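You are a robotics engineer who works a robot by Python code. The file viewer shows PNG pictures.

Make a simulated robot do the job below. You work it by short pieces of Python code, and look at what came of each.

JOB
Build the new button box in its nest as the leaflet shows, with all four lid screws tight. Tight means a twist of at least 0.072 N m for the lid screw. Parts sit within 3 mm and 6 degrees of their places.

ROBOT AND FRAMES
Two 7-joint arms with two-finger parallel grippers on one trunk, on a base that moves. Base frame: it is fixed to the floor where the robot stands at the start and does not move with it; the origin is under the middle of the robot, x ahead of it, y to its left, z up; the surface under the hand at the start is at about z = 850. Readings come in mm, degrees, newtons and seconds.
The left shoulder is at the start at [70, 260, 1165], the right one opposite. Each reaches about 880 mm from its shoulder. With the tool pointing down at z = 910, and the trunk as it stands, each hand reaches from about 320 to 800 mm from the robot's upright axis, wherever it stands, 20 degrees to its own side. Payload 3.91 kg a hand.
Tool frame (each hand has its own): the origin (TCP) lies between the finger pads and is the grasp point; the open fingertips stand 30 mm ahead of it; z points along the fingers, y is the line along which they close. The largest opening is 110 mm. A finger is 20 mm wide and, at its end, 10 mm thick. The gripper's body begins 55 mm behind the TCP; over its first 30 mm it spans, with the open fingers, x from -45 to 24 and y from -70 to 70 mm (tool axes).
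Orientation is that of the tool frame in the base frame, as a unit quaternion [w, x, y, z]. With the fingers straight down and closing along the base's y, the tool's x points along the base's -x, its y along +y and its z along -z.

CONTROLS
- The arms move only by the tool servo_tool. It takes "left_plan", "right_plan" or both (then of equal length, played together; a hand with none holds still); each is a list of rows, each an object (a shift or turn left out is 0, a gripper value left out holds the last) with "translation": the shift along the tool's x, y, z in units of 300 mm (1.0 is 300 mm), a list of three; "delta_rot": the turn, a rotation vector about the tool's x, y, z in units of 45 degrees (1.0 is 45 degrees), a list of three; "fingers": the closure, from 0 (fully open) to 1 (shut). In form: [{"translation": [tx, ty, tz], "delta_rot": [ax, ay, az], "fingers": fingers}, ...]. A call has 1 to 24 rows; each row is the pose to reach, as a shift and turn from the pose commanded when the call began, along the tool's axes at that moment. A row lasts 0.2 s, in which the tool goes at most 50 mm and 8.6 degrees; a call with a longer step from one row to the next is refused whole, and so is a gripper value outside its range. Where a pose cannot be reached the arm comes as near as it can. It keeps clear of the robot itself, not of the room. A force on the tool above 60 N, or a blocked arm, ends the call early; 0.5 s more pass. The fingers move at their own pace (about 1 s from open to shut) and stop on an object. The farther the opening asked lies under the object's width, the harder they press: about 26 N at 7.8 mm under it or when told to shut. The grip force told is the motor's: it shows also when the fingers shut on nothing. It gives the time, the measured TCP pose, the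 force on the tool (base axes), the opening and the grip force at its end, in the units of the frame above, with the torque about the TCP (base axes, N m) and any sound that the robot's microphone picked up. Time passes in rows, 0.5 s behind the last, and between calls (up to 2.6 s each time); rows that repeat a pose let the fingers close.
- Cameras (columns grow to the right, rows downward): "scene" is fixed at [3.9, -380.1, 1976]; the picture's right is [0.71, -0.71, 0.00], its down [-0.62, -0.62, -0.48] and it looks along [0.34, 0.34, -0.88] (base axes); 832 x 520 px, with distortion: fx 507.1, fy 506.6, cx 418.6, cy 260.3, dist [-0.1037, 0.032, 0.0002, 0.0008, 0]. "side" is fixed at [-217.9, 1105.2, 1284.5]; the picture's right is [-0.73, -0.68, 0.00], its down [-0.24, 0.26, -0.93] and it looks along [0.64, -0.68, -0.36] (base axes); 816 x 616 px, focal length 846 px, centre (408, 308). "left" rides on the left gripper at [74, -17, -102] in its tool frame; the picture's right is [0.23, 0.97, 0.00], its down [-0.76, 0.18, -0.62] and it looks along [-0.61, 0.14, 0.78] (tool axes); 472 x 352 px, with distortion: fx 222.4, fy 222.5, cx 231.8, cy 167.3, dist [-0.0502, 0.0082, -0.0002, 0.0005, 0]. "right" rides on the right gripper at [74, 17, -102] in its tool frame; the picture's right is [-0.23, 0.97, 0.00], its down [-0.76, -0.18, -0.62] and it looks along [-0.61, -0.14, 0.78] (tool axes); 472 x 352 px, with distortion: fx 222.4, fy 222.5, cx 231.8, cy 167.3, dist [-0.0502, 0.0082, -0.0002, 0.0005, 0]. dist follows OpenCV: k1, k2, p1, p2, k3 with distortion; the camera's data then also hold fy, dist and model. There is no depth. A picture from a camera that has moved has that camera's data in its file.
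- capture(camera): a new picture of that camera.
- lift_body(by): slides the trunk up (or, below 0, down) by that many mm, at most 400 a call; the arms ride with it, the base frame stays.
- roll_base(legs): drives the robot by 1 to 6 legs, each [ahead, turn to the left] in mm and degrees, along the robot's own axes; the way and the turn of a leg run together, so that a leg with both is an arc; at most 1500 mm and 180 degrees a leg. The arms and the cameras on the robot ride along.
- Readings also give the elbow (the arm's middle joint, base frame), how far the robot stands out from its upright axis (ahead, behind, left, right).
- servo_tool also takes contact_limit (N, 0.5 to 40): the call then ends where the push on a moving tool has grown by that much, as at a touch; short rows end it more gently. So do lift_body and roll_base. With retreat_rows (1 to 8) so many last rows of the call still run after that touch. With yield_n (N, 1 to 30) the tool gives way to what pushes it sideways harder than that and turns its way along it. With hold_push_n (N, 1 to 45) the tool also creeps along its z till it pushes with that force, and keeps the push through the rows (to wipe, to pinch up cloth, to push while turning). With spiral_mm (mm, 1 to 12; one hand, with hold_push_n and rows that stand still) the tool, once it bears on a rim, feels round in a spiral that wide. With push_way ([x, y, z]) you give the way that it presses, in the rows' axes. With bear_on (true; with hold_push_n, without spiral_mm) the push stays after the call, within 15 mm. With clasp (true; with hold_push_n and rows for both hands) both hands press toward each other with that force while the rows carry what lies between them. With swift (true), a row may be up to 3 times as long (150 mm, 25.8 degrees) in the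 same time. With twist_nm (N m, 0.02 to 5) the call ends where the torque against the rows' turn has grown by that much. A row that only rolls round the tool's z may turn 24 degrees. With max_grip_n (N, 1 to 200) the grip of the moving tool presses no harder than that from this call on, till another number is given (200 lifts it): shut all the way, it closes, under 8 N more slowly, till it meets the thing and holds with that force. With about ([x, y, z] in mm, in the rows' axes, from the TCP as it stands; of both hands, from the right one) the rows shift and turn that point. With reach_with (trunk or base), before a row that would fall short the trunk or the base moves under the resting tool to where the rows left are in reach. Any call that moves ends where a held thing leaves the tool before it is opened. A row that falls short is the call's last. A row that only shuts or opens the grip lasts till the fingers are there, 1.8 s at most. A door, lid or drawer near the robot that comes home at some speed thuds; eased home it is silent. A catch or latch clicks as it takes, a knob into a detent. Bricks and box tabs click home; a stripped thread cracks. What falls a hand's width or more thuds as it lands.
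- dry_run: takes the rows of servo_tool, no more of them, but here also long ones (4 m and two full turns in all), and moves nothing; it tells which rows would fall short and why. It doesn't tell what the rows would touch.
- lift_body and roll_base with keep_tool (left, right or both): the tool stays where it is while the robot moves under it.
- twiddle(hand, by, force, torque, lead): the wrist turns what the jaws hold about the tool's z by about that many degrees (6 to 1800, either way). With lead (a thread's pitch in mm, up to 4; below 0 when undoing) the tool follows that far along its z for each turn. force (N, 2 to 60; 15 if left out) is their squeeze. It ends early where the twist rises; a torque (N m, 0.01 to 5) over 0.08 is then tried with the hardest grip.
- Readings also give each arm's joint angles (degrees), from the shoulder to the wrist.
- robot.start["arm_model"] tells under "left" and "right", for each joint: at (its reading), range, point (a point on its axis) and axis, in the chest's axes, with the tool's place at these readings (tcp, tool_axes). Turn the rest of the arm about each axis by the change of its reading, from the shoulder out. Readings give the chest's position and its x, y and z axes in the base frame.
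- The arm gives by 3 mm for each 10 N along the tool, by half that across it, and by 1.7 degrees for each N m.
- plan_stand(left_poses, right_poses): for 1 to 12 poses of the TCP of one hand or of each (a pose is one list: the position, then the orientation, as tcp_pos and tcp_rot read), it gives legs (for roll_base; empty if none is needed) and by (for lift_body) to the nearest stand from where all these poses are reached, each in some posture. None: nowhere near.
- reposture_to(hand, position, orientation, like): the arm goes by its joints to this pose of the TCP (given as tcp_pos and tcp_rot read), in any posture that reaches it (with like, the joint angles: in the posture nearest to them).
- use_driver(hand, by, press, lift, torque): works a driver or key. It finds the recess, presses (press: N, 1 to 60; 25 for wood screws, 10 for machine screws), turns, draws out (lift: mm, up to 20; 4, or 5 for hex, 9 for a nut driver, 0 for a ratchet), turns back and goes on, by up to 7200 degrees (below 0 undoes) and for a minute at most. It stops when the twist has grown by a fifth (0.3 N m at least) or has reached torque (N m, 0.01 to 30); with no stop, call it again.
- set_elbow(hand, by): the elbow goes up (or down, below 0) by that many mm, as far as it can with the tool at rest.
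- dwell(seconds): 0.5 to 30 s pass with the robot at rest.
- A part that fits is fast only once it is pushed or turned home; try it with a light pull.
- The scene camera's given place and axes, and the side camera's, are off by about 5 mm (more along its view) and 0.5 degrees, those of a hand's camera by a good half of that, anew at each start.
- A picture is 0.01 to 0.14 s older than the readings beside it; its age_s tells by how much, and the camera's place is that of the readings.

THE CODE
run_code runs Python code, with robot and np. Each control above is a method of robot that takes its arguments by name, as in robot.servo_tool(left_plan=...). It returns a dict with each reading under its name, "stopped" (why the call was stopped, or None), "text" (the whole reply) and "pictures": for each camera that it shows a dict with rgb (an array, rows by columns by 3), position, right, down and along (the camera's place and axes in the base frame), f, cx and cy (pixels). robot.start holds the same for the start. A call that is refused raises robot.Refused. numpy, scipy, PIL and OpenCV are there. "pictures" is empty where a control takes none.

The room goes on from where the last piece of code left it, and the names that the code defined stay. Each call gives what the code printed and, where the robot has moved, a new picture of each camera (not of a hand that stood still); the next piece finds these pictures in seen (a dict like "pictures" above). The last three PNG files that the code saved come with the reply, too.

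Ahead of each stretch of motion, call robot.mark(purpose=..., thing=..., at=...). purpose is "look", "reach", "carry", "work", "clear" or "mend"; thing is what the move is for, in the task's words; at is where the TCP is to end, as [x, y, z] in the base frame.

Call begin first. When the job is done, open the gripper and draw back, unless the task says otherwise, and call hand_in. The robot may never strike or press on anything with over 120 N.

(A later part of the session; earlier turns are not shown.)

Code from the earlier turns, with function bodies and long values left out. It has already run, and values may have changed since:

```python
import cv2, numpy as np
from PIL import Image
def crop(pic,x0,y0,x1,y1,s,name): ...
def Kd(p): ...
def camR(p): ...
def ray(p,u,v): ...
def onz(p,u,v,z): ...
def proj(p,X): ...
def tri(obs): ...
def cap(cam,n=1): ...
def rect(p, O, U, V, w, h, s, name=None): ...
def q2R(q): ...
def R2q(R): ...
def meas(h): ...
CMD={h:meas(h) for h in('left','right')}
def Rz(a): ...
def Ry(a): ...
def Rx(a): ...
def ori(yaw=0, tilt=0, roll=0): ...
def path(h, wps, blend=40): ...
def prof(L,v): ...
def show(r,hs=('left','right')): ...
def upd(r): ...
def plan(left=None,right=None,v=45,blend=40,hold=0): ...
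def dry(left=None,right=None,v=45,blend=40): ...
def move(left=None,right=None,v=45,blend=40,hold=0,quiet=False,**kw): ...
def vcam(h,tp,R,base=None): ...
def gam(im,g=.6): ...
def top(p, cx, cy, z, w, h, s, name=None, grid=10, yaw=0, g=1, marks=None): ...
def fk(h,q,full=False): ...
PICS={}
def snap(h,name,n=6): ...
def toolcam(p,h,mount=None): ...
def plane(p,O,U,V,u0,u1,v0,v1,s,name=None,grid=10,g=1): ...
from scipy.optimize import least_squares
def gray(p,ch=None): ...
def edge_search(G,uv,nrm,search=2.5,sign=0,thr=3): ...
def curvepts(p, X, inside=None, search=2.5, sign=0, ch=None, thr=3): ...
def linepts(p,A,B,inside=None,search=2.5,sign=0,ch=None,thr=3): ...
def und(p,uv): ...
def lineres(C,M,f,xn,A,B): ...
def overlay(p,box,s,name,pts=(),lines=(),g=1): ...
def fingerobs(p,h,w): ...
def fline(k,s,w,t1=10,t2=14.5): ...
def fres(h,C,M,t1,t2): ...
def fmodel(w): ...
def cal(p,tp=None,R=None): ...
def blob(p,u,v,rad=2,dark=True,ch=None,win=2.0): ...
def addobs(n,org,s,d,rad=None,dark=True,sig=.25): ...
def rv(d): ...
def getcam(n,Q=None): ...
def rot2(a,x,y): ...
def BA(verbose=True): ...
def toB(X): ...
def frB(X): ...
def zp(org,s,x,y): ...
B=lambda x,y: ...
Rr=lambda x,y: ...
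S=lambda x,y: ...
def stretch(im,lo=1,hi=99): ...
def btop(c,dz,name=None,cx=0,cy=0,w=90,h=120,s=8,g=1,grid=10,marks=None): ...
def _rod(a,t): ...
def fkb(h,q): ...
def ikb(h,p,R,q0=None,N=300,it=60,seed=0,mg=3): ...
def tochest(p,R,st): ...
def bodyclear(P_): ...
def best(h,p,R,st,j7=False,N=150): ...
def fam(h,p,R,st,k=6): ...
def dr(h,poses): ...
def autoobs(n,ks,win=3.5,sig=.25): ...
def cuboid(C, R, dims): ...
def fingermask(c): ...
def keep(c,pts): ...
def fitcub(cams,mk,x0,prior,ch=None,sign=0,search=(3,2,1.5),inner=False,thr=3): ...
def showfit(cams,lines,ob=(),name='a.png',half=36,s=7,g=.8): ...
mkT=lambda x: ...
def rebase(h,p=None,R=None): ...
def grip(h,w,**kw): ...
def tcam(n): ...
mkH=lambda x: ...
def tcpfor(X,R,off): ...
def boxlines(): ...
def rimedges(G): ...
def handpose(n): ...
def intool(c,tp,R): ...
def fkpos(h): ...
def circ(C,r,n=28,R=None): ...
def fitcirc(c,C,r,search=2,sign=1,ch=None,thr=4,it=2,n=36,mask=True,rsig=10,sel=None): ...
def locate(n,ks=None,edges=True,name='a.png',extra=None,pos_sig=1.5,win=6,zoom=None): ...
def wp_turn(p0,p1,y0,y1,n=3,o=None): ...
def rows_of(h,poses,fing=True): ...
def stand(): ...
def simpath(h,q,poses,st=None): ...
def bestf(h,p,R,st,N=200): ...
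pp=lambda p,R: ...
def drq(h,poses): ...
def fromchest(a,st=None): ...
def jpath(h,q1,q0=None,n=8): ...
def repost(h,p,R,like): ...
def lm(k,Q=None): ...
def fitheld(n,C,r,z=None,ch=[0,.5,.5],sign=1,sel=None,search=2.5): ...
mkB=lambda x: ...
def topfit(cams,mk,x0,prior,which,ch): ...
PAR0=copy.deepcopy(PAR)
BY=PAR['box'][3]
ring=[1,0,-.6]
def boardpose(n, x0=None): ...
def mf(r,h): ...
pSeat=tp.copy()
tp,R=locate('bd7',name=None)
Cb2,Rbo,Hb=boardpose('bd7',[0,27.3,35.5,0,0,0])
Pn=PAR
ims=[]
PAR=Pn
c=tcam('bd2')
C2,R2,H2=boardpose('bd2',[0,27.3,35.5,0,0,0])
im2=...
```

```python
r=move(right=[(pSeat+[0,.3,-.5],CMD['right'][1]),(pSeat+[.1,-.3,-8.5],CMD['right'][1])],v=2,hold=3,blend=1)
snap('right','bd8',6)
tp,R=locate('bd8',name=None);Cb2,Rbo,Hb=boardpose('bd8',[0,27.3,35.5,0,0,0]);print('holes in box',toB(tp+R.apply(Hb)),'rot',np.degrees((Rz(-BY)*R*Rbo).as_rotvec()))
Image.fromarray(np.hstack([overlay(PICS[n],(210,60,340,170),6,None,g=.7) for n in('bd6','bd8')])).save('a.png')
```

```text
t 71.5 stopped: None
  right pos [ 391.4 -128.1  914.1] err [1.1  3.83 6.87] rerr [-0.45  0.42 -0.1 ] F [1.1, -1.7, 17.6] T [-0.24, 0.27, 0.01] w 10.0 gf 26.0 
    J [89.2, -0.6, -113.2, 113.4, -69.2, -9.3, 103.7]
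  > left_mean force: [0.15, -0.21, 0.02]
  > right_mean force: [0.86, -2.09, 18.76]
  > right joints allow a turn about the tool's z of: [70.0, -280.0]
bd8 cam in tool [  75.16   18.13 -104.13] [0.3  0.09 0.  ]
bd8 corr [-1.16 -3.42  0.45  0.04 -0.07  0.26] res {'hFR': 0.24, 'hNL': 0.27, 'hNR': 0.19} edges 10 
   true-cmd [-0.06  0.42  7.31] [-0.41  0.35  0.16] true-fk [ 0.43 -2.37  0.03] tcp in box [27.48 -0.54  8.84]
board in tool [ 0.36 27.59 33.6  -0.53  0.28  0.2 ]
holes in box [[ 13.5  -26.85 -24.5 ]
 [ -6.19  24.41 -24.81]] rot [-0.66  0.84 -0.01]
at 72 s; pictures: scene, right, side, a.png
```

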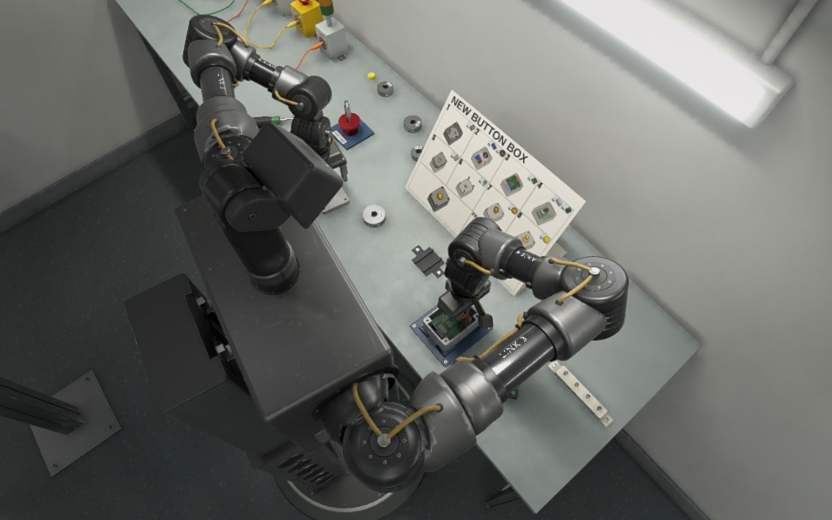

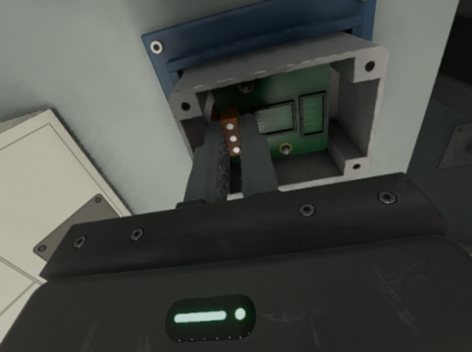

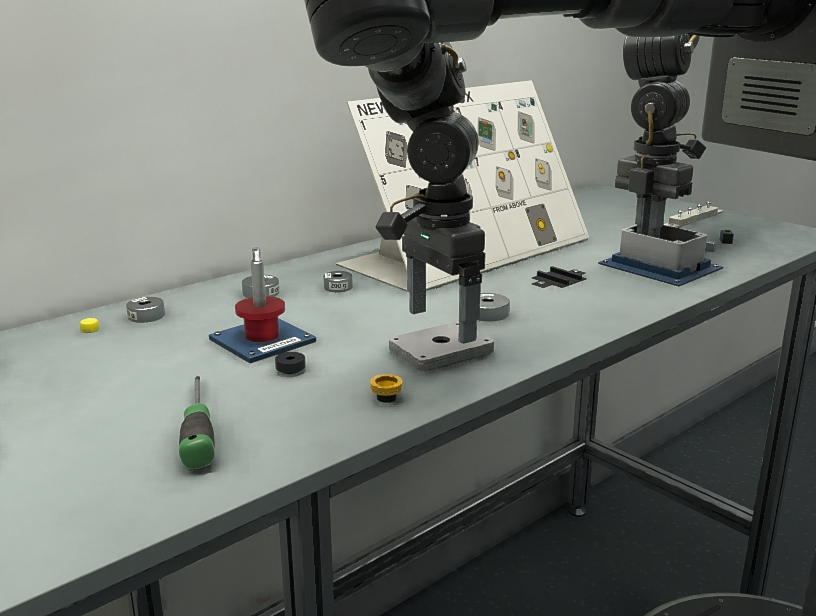

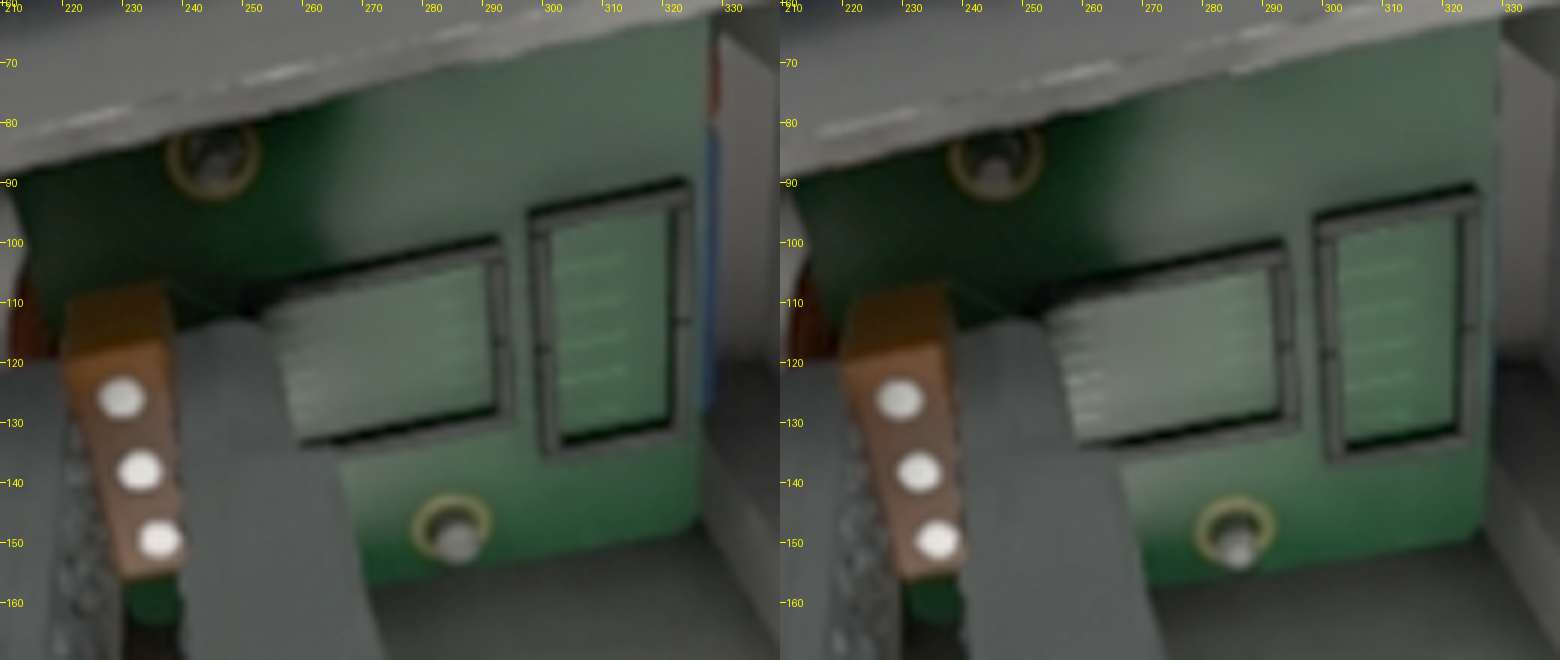

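```python
r=move(right=[(pSeat+[0,.2,0],CMD['right'][1])],v=3,hold=3)
snap('right','bd9',6)
tp,R=locate('bd9',name=None);Cb2,Rbo,Hb=boardpose('bd9',[0,27.3,35,0,0,0]);print('holes in box',toB(tp+R.apply(Hb)),'rot',np.degrees((Rz(-BY)*R*Rbo).as_rotvec()))
Image.fromarray(np.hstack([overlay(PICS[n],(210,60,340,170),6,None,g=.7) for n in('bd5','bd9')])).save('a.png')
```

```text
t 73.0 stopped: None
  right pos [ 392.3 -129.1  916.6] err [2.1  2.33 0.87] rerr [-0.06 -0.   -0.26] F [-0.9, 0.7, -0.6] T [0.02, 0.03, 0.01] w 9.9 gf 26.5 
    J [89.4, -0.3, -112.9, 114.0, -69.2, -9.7, 104.1]
  > left_mean force: [0.07, 0.01, 0.03]
  > right_mean force: [0.07, 0.33, -0.39]
  > right joints allow a turn about the tool's z of: [70.0, -280.0]
bd9 cam in tool [  74.18   17.65 -104.1 ] [-0.06  0.11 -0.04]
bd9 corr [-1.77 -2.51 -0.19  0.07 -0.03  0.31] res {'hFR': 0.2, 'hNL': 0.08, 'hNR': 0.02} edges 10 
   true-cmd [ 0.33 -0.17  0.67] [ 0.   -0.03  0.05] true-fk [-2.14 -2.04 -0.48] tcp in box [27.78 -0.6  10.71]
board in tool [ 0.1  27.49 34.22 -0.47  0.74  0.15]
holes in box [[ 14.08 -26.36 -23.33]
 [ -5.57  24.92 -23.78]] rot [-0.68  0.44 -0.06]
at 73 s; pictures: scene, side, a.png
```

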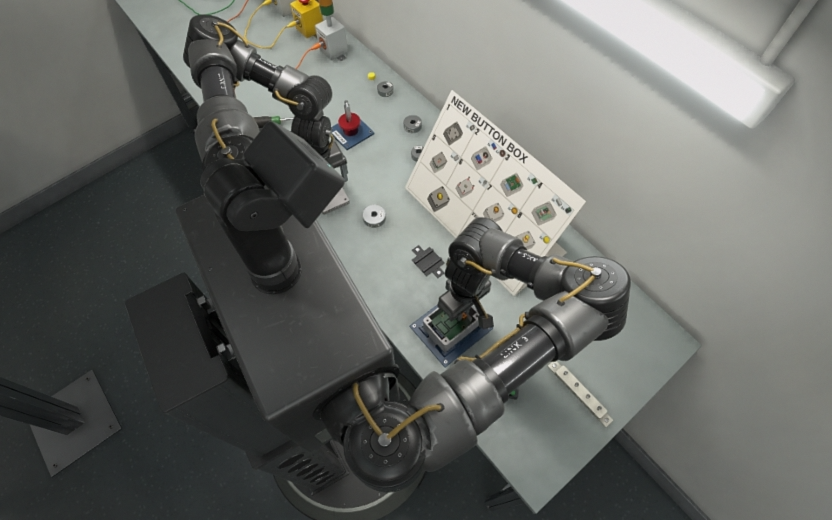

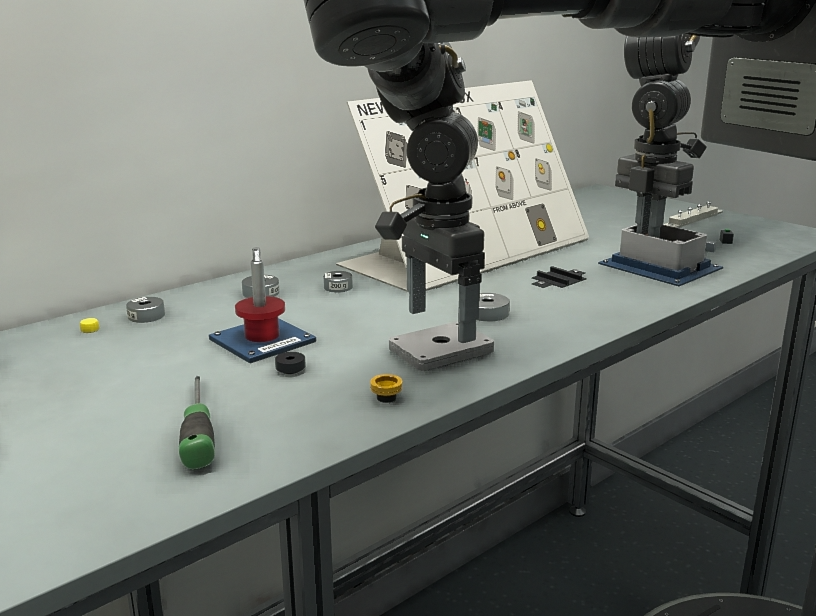

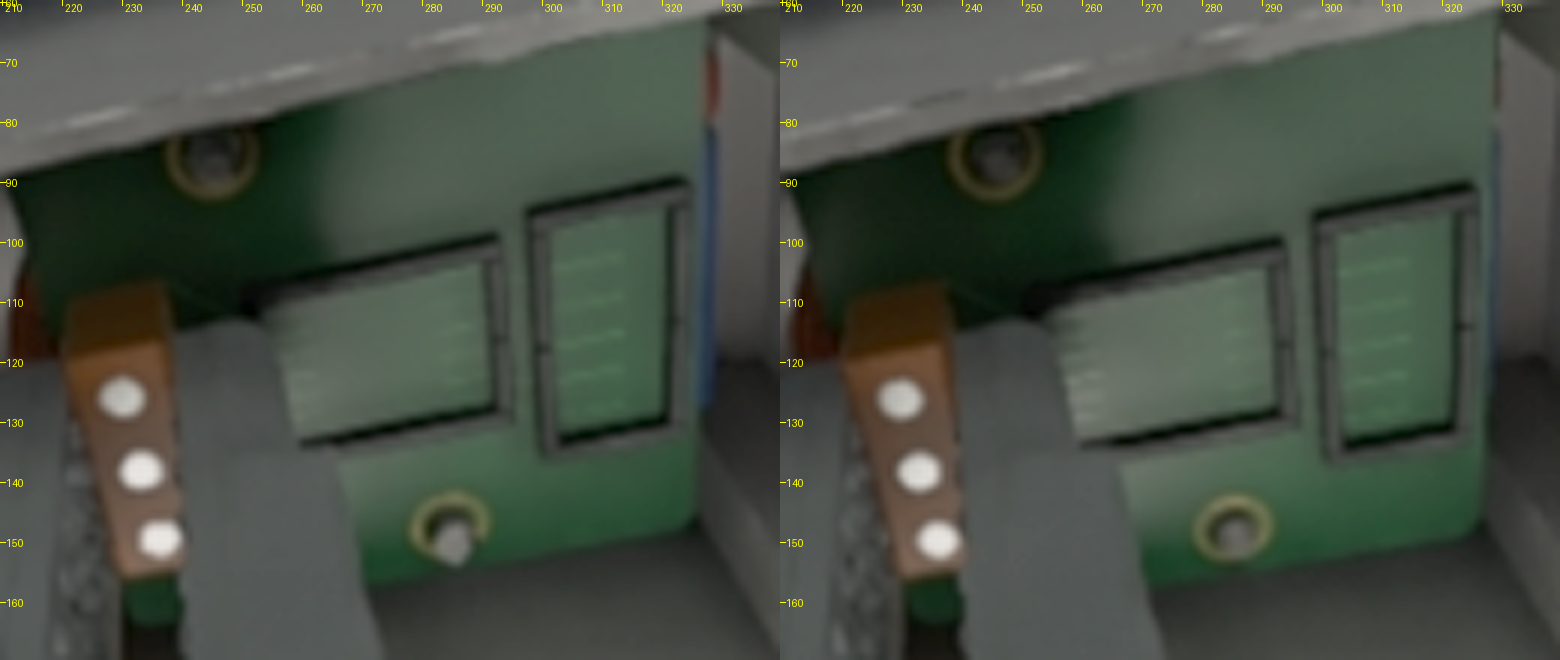

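```python
robot.mark(purpose='clear',thing='circuit board',at=(pSeat+[0,0,20]).tolist())
r=move(right=[(pSeat+[0,.5,-1.8],CMD['right'][1])],v=3,quiet=True)
r=grip('right',18)
snap('right','bd10',8)
tp,R=locate('bd10',name=None);Cb2,Rbo,Hb=boardpose('bd10',[0,27.3,35,0,0,0]);print('holes in box',toB(tp+R.apply(Hb)),'rot',np.degrees((Rz(-BY)*R*Rbo).as_rotvec()))
Image.fromarray(np.hstack([overlay(PICS[n],(210,60,340,170),6,None,g=.7) for n in('bd5','bd10')])).save('a.png')
Pn=PAR;PAR=PAR0
Image.fromarray(np.vstack([np.hstack([top(getcam(n),345,-295,z,130,50,6,g=.7) for z in(863,868)]) for n in('g1','g2')]+[np.hstack([top(PICS['c6']['cal'],345,-295,z,130,50,6,g=.7) for z in(863,868)])])).save('b.png');PAR=Pn
```

```text
t 74.3 stopped: None
  right pos [ 391.9 -129.1  915.1] err [1.7  2.03 1.17] rerr [-0.15 -0.08 -0.18] F [0.1, -1.1, -0.2] T [-0.01, 0.03, 0.0] w 17.9 gf 0.1 
    J [89.2, -0.4, -113.0, 113.8, -69.2, -9.7, 104.0]
  > left_mean force: [-0.01, 0.13, -0.29]
  > right_mean force: [0.32, -0.33, 0.03]
  > right joints allow a turn about the tool's z of: [70.0, -280.0]
bd10 cam in tool [  73.23   16.   -102.63] [-0.18  0.15  0.08]
bd10 corr [-1.16 -2.23  0.04  0.1  -0.01  0.16] res {'hFR': 0.19, 'hNL': 0.07, 'hNR': 0.14} edges 11 
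   true-cmd [ 0.54 -0.2   1.21] [-0.05 -0.09 -0.02] true-fk [-1.34 -2.11 -0.23] tcp in box [27.96 -0.31  9.44]
board in tool [ 0.37 27.64 34.64 -0.02  0.3   0.23]
holes in box [[ 14.08 -26.36 -25.1 ]
 [ -5.43  24.98 -25.37]] rot [-0.28 -0.06 -0.21]
at 74 s; pictures: scene, right, side, a.png, b.png
```

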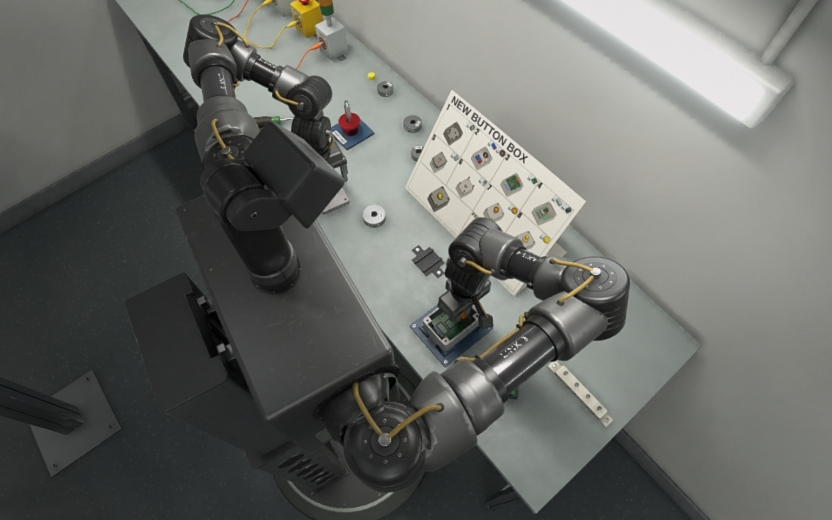

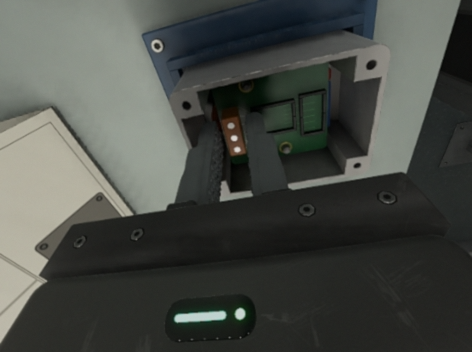

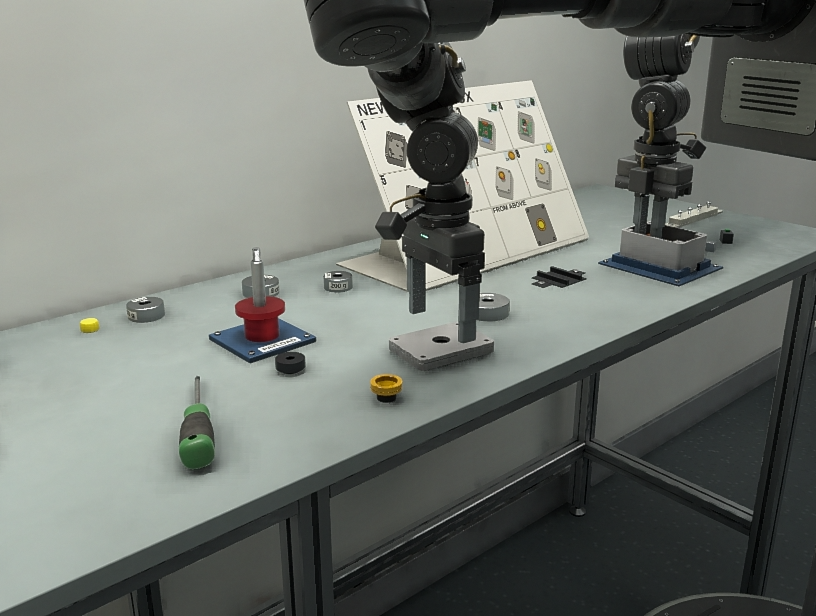

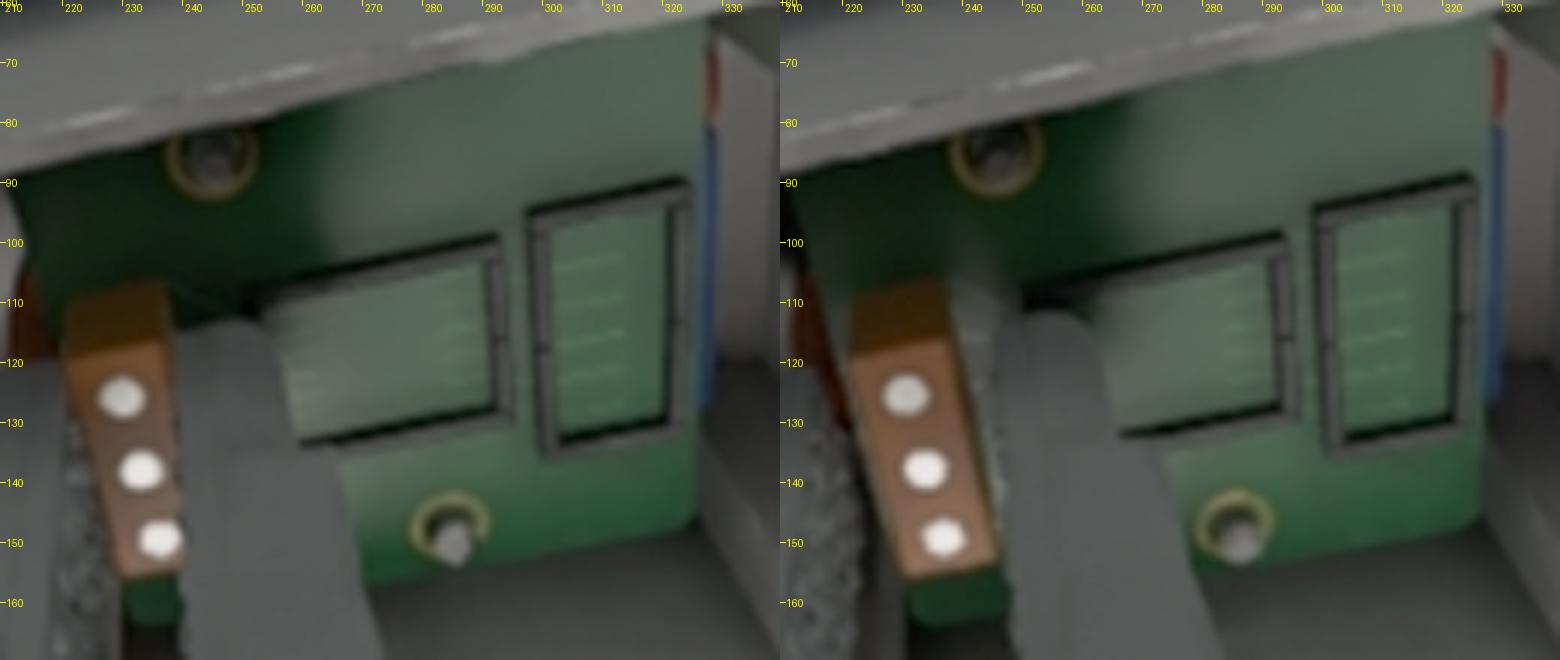

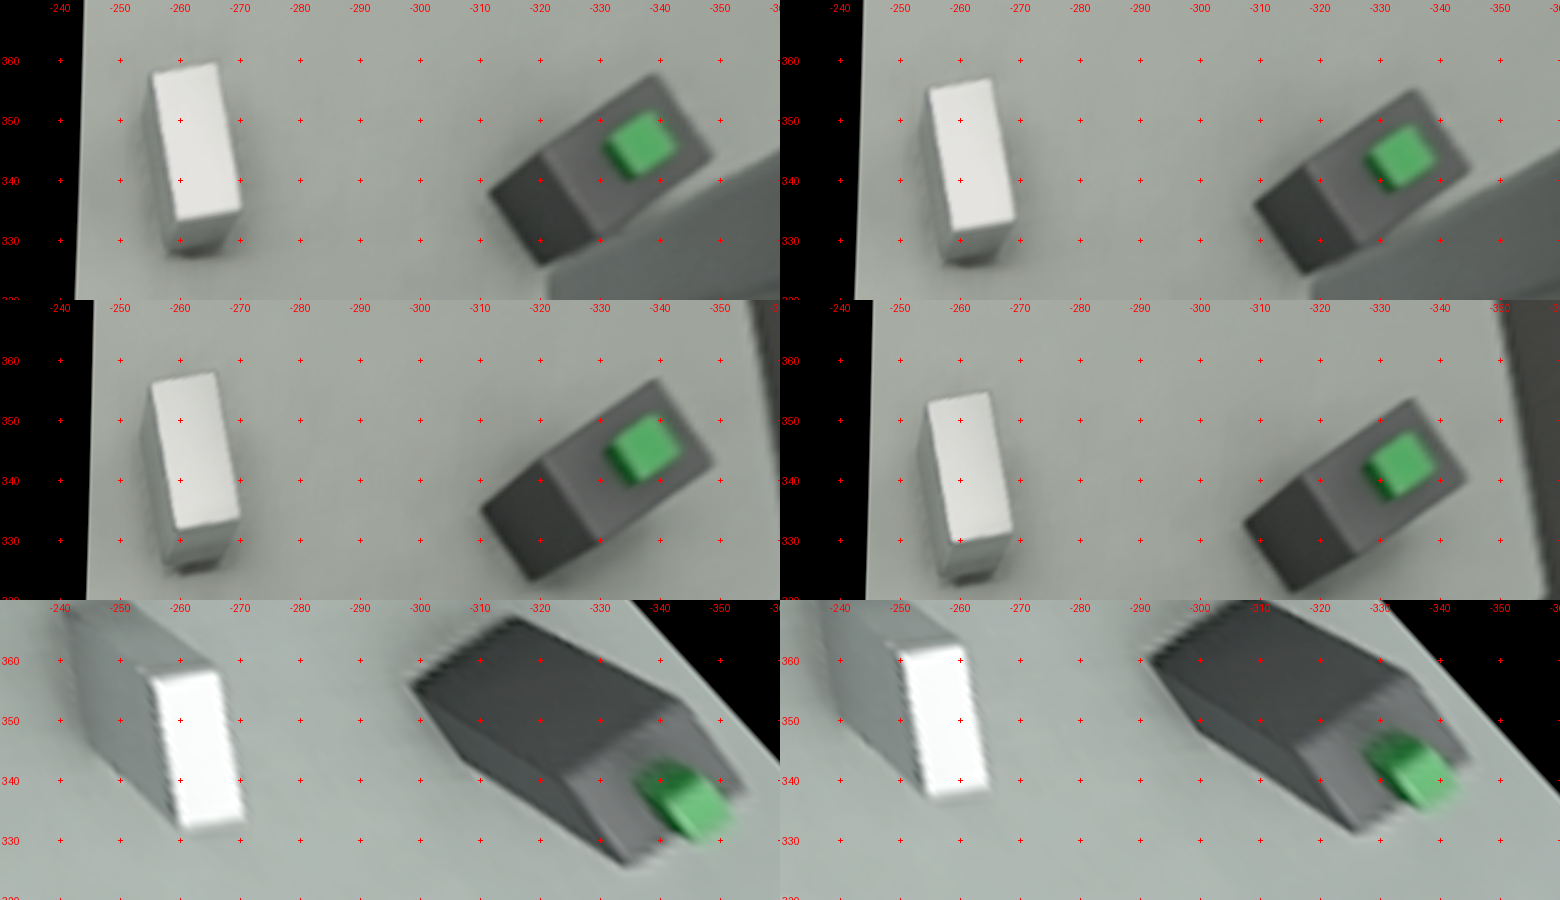

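```python
rebase('right',tp,CMD['right'][1]);p0=tp
robot.mark(purpose='reach',thing='silver module',at=[345.3,-262.7,885.5])
RW=[(p0+[-1,0,25],ori(BY-270),18),(p0+[-5,-5,50],ori(BY-270),25),([350,-245,960],ori(-262),40),([345.3,-262.7,935],ori(-260.5),40),([345.3,-262.7,903],ori(-260.5),40)]
r=move(right=RW,v=30,hold=1,blend=25)
snap('right','w0',8);c=getcam('w0')
xw,ob=fitcub([c],mkT,[345.3,-262.7,849.3,9.5,25,11,14],[4,4,.5,3,.5,.5,.3],sign=0,inner=True)
showfit([c],[e[:2] for e in cuboid(*mkT(xw))[0]],ob,half=40,s=9);print(fkpos('right'))
```

```text
t 76.8 stopped: None
  right pos [ 345.3 -260.6  904.2] err [0.  2.1 1.2] rerr [ 0.17 -0.15  0.16] F [-0.6, 0.7, -0.9] T [0.02, 0.0, 0.01] w 40.0 gf 0.1 
    J [89.2, 20.3, -119.5, 128.8, -66.3, -18.8, 80.9]
  > right joints allow a turn about the tool's z of: [90.0, -250.0]
w0 cam in tool [  73.49   16.9  -103.54] [-0.14  0.16  0.17]
fit [ 345.74 -265.16  849.31    9.48   23.41   10.44   22.83] +- [0.08 0.29 0.5  0.65 0.19 0.14 0.41] rms px 0.45
[ 346.04 -260.31  904.4 ]
at 77 s; pictures: scene, right, side, a.png
```

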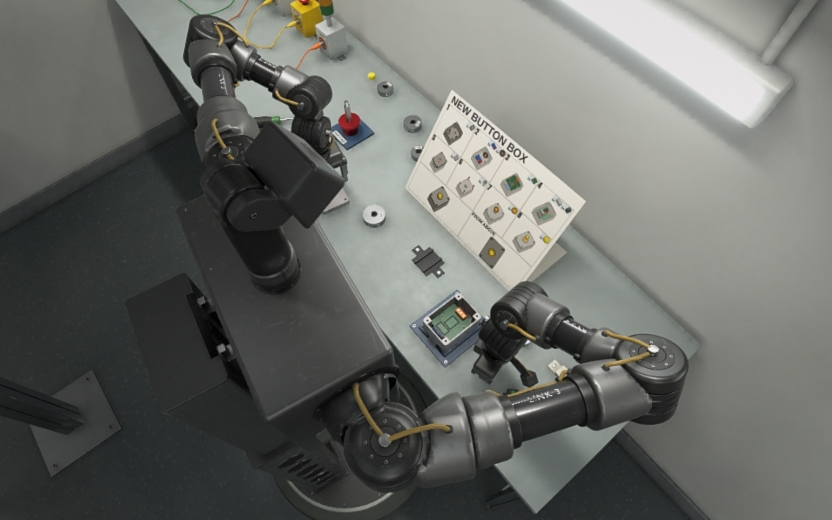

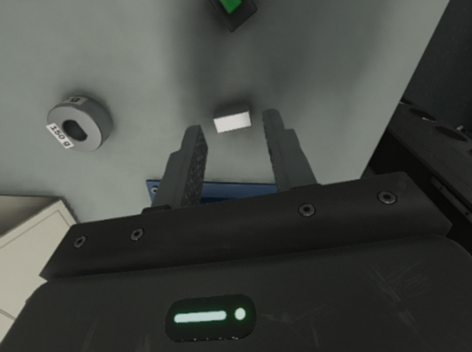

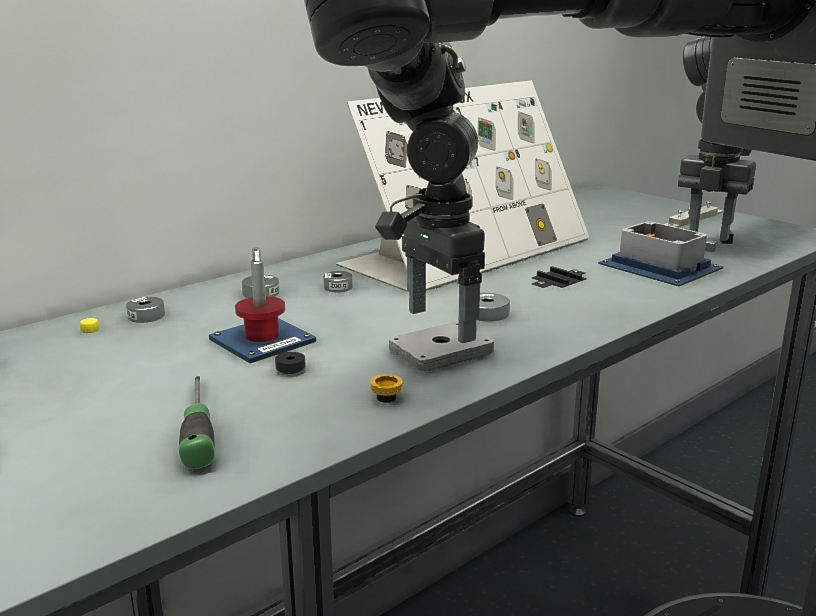

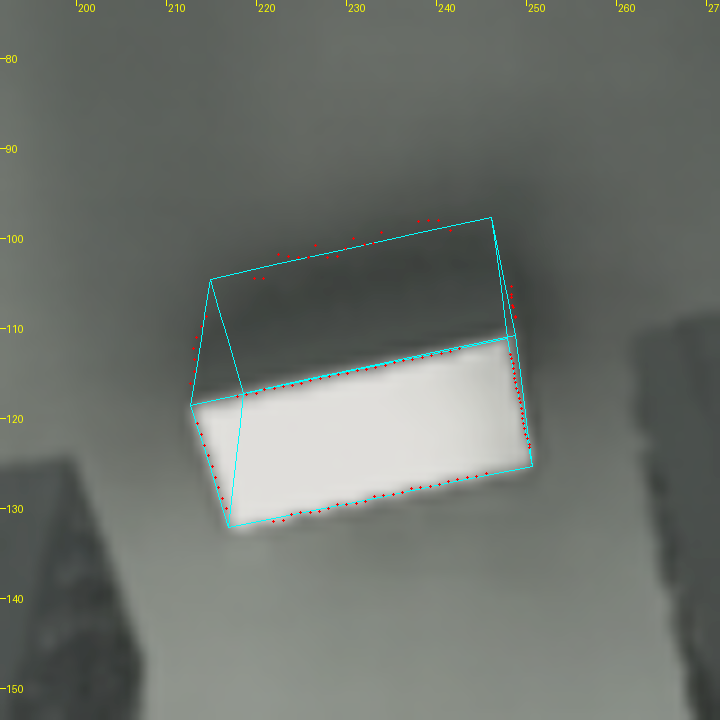

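```python
p0=CMD['right'][0]
r=move(right=[(p0+[.5,-.2,-18.3],ori(-260.5))],v=10,hold=1,quiet=True)
r=grip('right',0,max_grip_n=15)
snap('right','w1',6)
def fitrect(c,C,yaw,l,w,sign=-1,ch=None,search=(3,1.5),thr=4,sides=(0,1,2,3),dsig=.5,frac=.75,mask=True):
    x=np.array([C[0],C[1],yaw,l,w],float);z=C[2];x0=x.copy()
    def E(x):
        V=lambda a,b:np.array([x[0],x[1],z])+rot2(x[2],a*x[3]/2,b*x[4]/2);k=frac
        return [(V(1,-k),V(1,k)),(V(-1,-k),V(-1,k)),(V(-k,1),V(k,1)),(V(-k,-1),V(k,-1))]
    M=camR(c)
    for se in search:
        ob=[]
        for i in sides:
            pts=linepts(c,*E(x)[i],[x[0],x[1],z],se,sign,ch,thr)
            if mask: pts=keep(c,pts)
            if len(pts): ob.append((0,i,und(c,pts),pts))
        x=least_squares(lambda x:np.r_[np.concatenate([lineres(c['position'],M,c['f'],xn,*E(x)[i]) for _,i,xn,_ in ob])/.5,(x-x0)/[5,5,5,dsig,dsig]],x,loss='soft_l1').x
    V=lambda a,b:np.array([x[0],x[1],z])+rot2(x[2],a*x[3]/2,b*x[4]/2)
    return x,ob,[[V(1,1),V(1,-1),V(-1,-1),V(-1,1),V(1,1)]]
x,ob,L=fitrect(tcam('w1'),[0,0,22.3],0,11.1,25,mask=False);print('held',x);showfit([tcam('w1')],L,ob,name='b.png',half=35,s=8)
Rw=ori(BY-180)
robot.mark(purpose='carry',thing='silver module',at=frB([-25.2,2,10]).tolist())
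p0=CMD['right'][0]
r=move(right=[(p0+[0,5,60],ori(-255)),(frB([-25,-40,62]),ori(BY-190)),(frB([-25.2,2,55]),Rw),(frB([-25.2,2,24]),Rw)],v=40,hold=2,blend=25)
snap('right','w2',10);tp,R=locate('w2')
```

```text
t 78.7 stopped: None
  right pos [ 345.9 -259.8  884.3] err [ 0.1  3.1 -0.4] rerr [ 0.09 -0.07  0.16] F [0.0, 0.1, 0.5] T [0.03, -0.02, -0.04] w 25.1 gf 15.2 
    J [86.6, 20.4, -120.2, 126.3, -65.6, -20.7, 78.5]
  > left_mean force: [0.05, -0.07, -0.06]
  > right_mean force: [0.32, 0.16, -0.06]
  > right joints allow a turn about the tool's z of: [90.0, -250.0]
w1 cam in tool [  74.08   17.33 -105.22] [0.02 0.09 0.15]
held [-0.41  0.08  0.11 11.08 23.92]
t 82.1 stopped: None
  right pos [ 338.5 -122.4  928.8] err [ 0.44  1.43 -0.9 ] rerr [0. 0. 0.] F [0.3, 0.3, -0.2] T [0.02, 0.02, 0.01] w 25.1 gf 14.8 
    J [91.2, -3.7, -113.9, 125.0, -69.4, -12.4, 27.4]
  > left_mean force: [0.04, -0.3, -0.34]
  > right_mean force: [-0.03, 0.42, -0.27]
  > right joints allow a turn about the tool's z of: [140.0, -200.0]
w2 cam in tool [  74.45   17.3  -104.4 ] [-0.08 -0.01  0.02]
w2 corr [ 0.75 -1.21  0.97  0.02  0.03  0.12] res {'hFL': 0.12} edges 7 
   true-cmd [1.19 0.22 0.07] [0.02 0.03 0.12] true-fk [ 2.51 -1.11 -0.14] tcp in box [-24.04   2.34  24.07]
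at 82 s; pictures: scene, right, side, b.png, a.png
```

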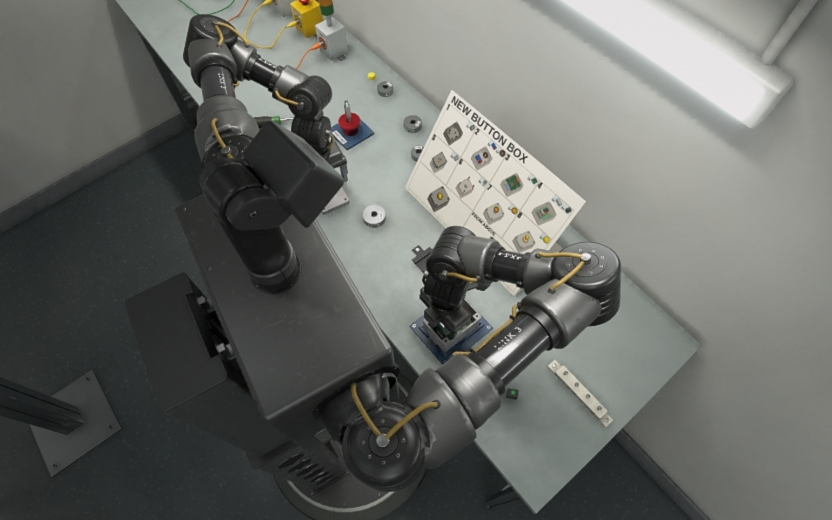

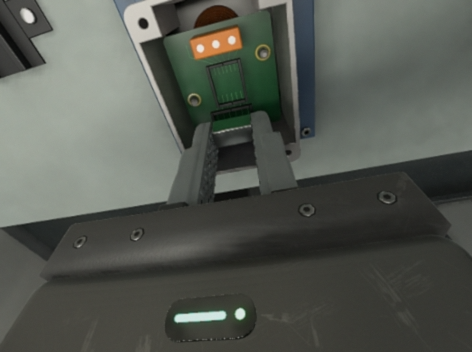

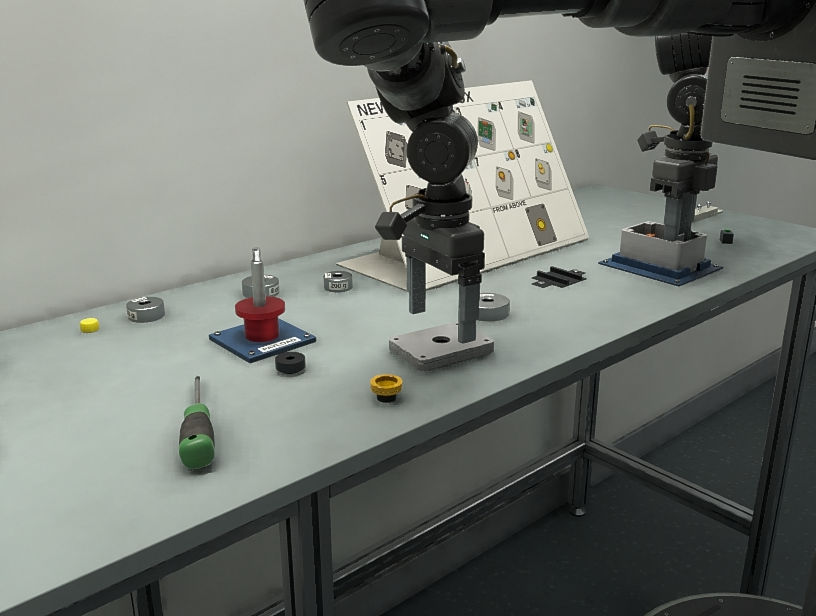

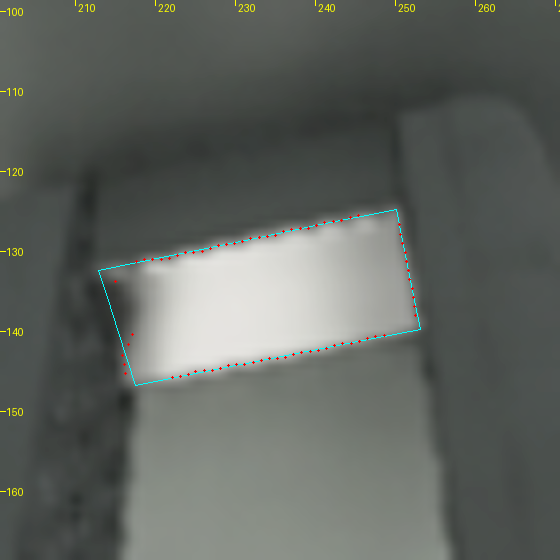

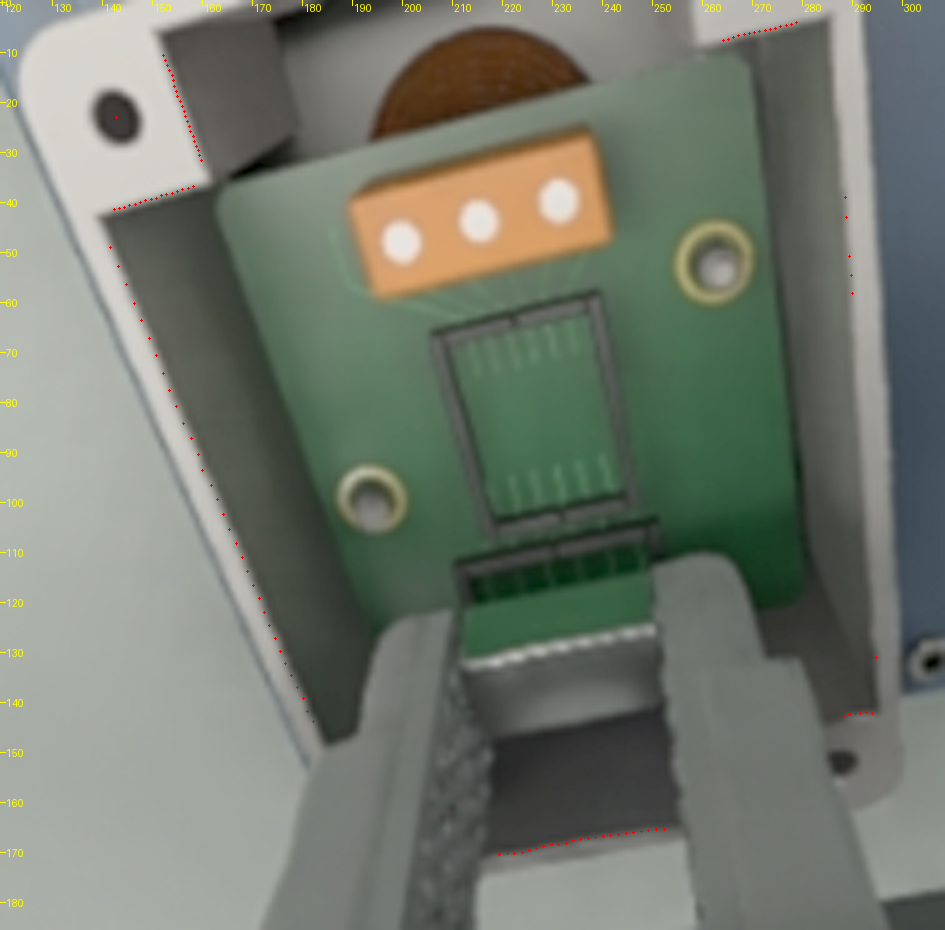

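```python
HB=np.array([[13.8,-25.63,0],[-5.9,25.63,0]])
def boardloc(n,guess=None,Rh=None):
    # board origin and yaw in world axes relative to TCP, board level
    p=PICS[n];h=p['hand'];tp,R=handpose(n);R=Rh or R;c=cal(p,tp,R)
    x=np.array(guess if guess is not None else np.r_[frB([0,0,-26]),BY])
    for it in range(3):
        ob=[]
        for X in HB:
            f_=fitcirc(c,x[:3]+Rz(x[3]).apply(X),4.92,3 if it==0 else 1.2,-1,ch=ring,rsig=.05,thr=3);ob.append(und(c,proj(c,f_[0]))[0,:2])
        M=camR(c)
        def f(x): Y=(x[:3]+Rz(x[3]).apply(HB)-c['position'])@M;return (Y[:,:2]/Y[:,2:]-ob).ravel()
        x=least_squares(f,x).x
    print(n,'board in box',toB(x[:3]),round(x[3]-BY,2),'tcp in board',Rz(-x[3]).apply(tp-x[:3]));return x,c,tp,R
ims=[]
for n in('bd10','w2'):
    x,c,tp,R=boardloc(n);C=x[:3]+rot2(x[3],-10,0);ims.append(top(c,C[0],C[1],C[2]+3,44,56,16,yaw=x[3],g=.6,grid=5))
Image.fromarray(np.hstack(ims)).save('a.png')
ct=tcam('w2')
for z in(35,36,37):
    pts=linepts(ct,[5.2,-9,z],[5.2,9,z],[0,0,z],2,-1,[0,1,0]);print(z,np.median([onz(ct,u,v,z)[0] for u,v in pts]))
```

```text
bd10 board in box [  0.36  -0.43 -25.77] -0.17 tcp in board [27.61  0.2  35.22]
w2 board in box [  0.69   0.38 -25.72] -0.26 tcp in board [-24.73   1.84  49.79]
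35 6.5430072436202735
36 6.1635283871258295
37 5.6967061781747645
at 82 s; pictures: a.png
```

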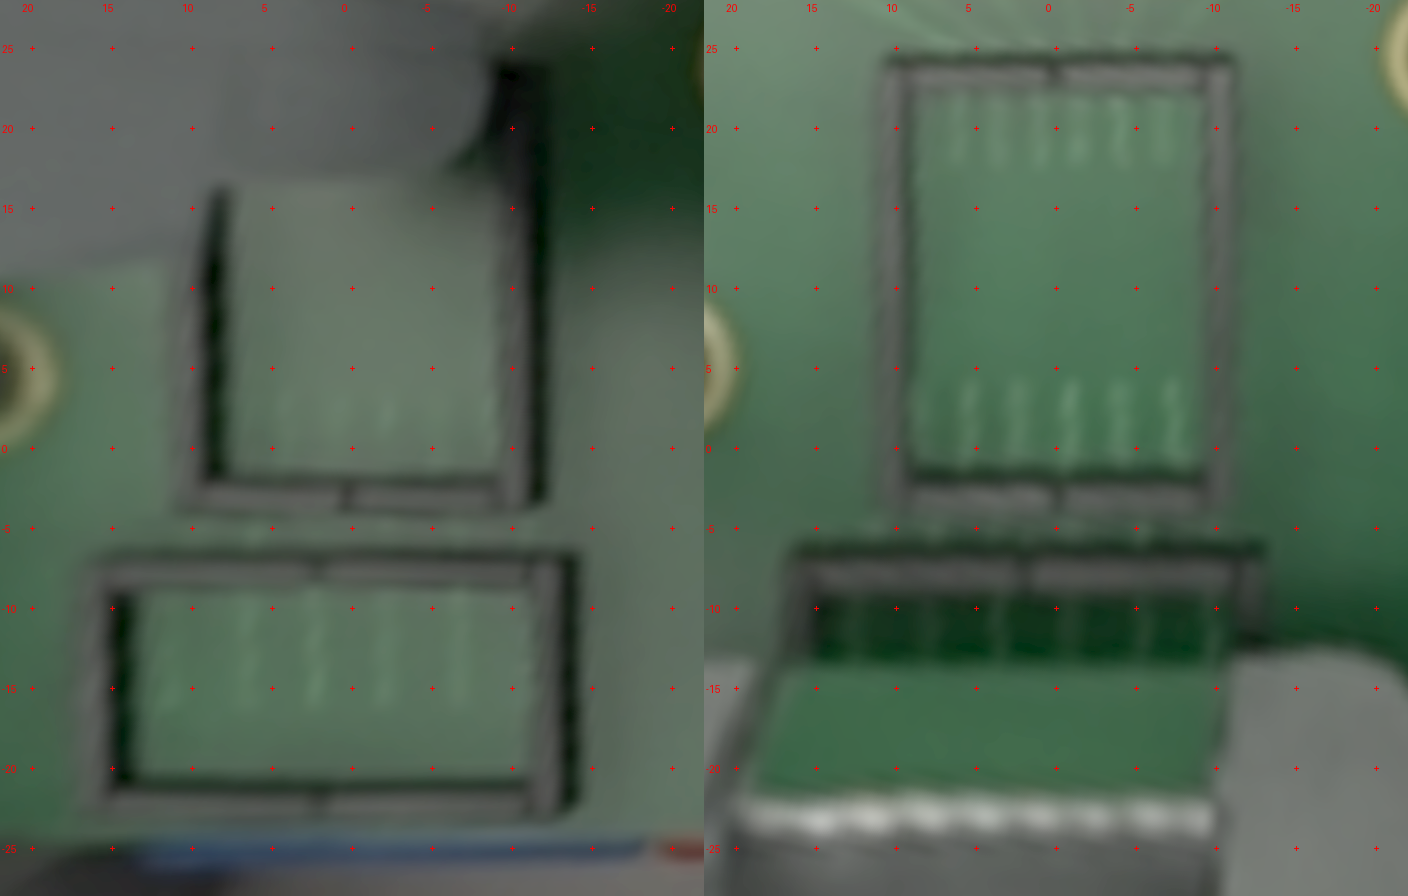

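```python
def rel(h,d,yaw=None,**kw):
    d=Rz(BY).apply(d);R=CMD[h][1] if yaw is None else Rz(yaw)*CMD[h][1]
    return move(**{h:[(CMD[h][0]+d,R)]},**kw)
r=rel('right',[-.3,.1,-9],v=3,hold=2)
snap('right','w3',8);x,c,tp,R=boardloc('w3')
C=x[:3]+rot2(x[3],-25.15,2);top(c,C[0],C[1],C[2]+3,44,36,18,'a.png',yaw=x[3],g=.6,grid=5);
```

```text
t 83.6 stopped: None
  right pos [ 338.1 -120.3  919.5] err [ 0.33  3.4  -1.2 ] rerr [0. 0. 0.] F [-1.3, 0.8, 0.2] T [0.02, 0.01, -0.01] w 25.1 gf 15.0 
    J [90.1, -3.9, -114.7, 123.8, -69.2, -13.4, 26.6]
  > left_mean force: [0.22, -0.24, 0.17]
  > right_mean force: [0.0, -0.04, -0.3]
  > right joints allow a turn about the tool's z of: [140.0, -200.0]
w3 cam in tool [  74.52   19.   -105.5 ] [-0.14  0.05  0.05]
w3 board in box [  2.72   0.6  -18.73] 1.3 tcp in board [-28.11   5.56  32.53]
at 84 s; pictures: scene, right, side, a.png
```

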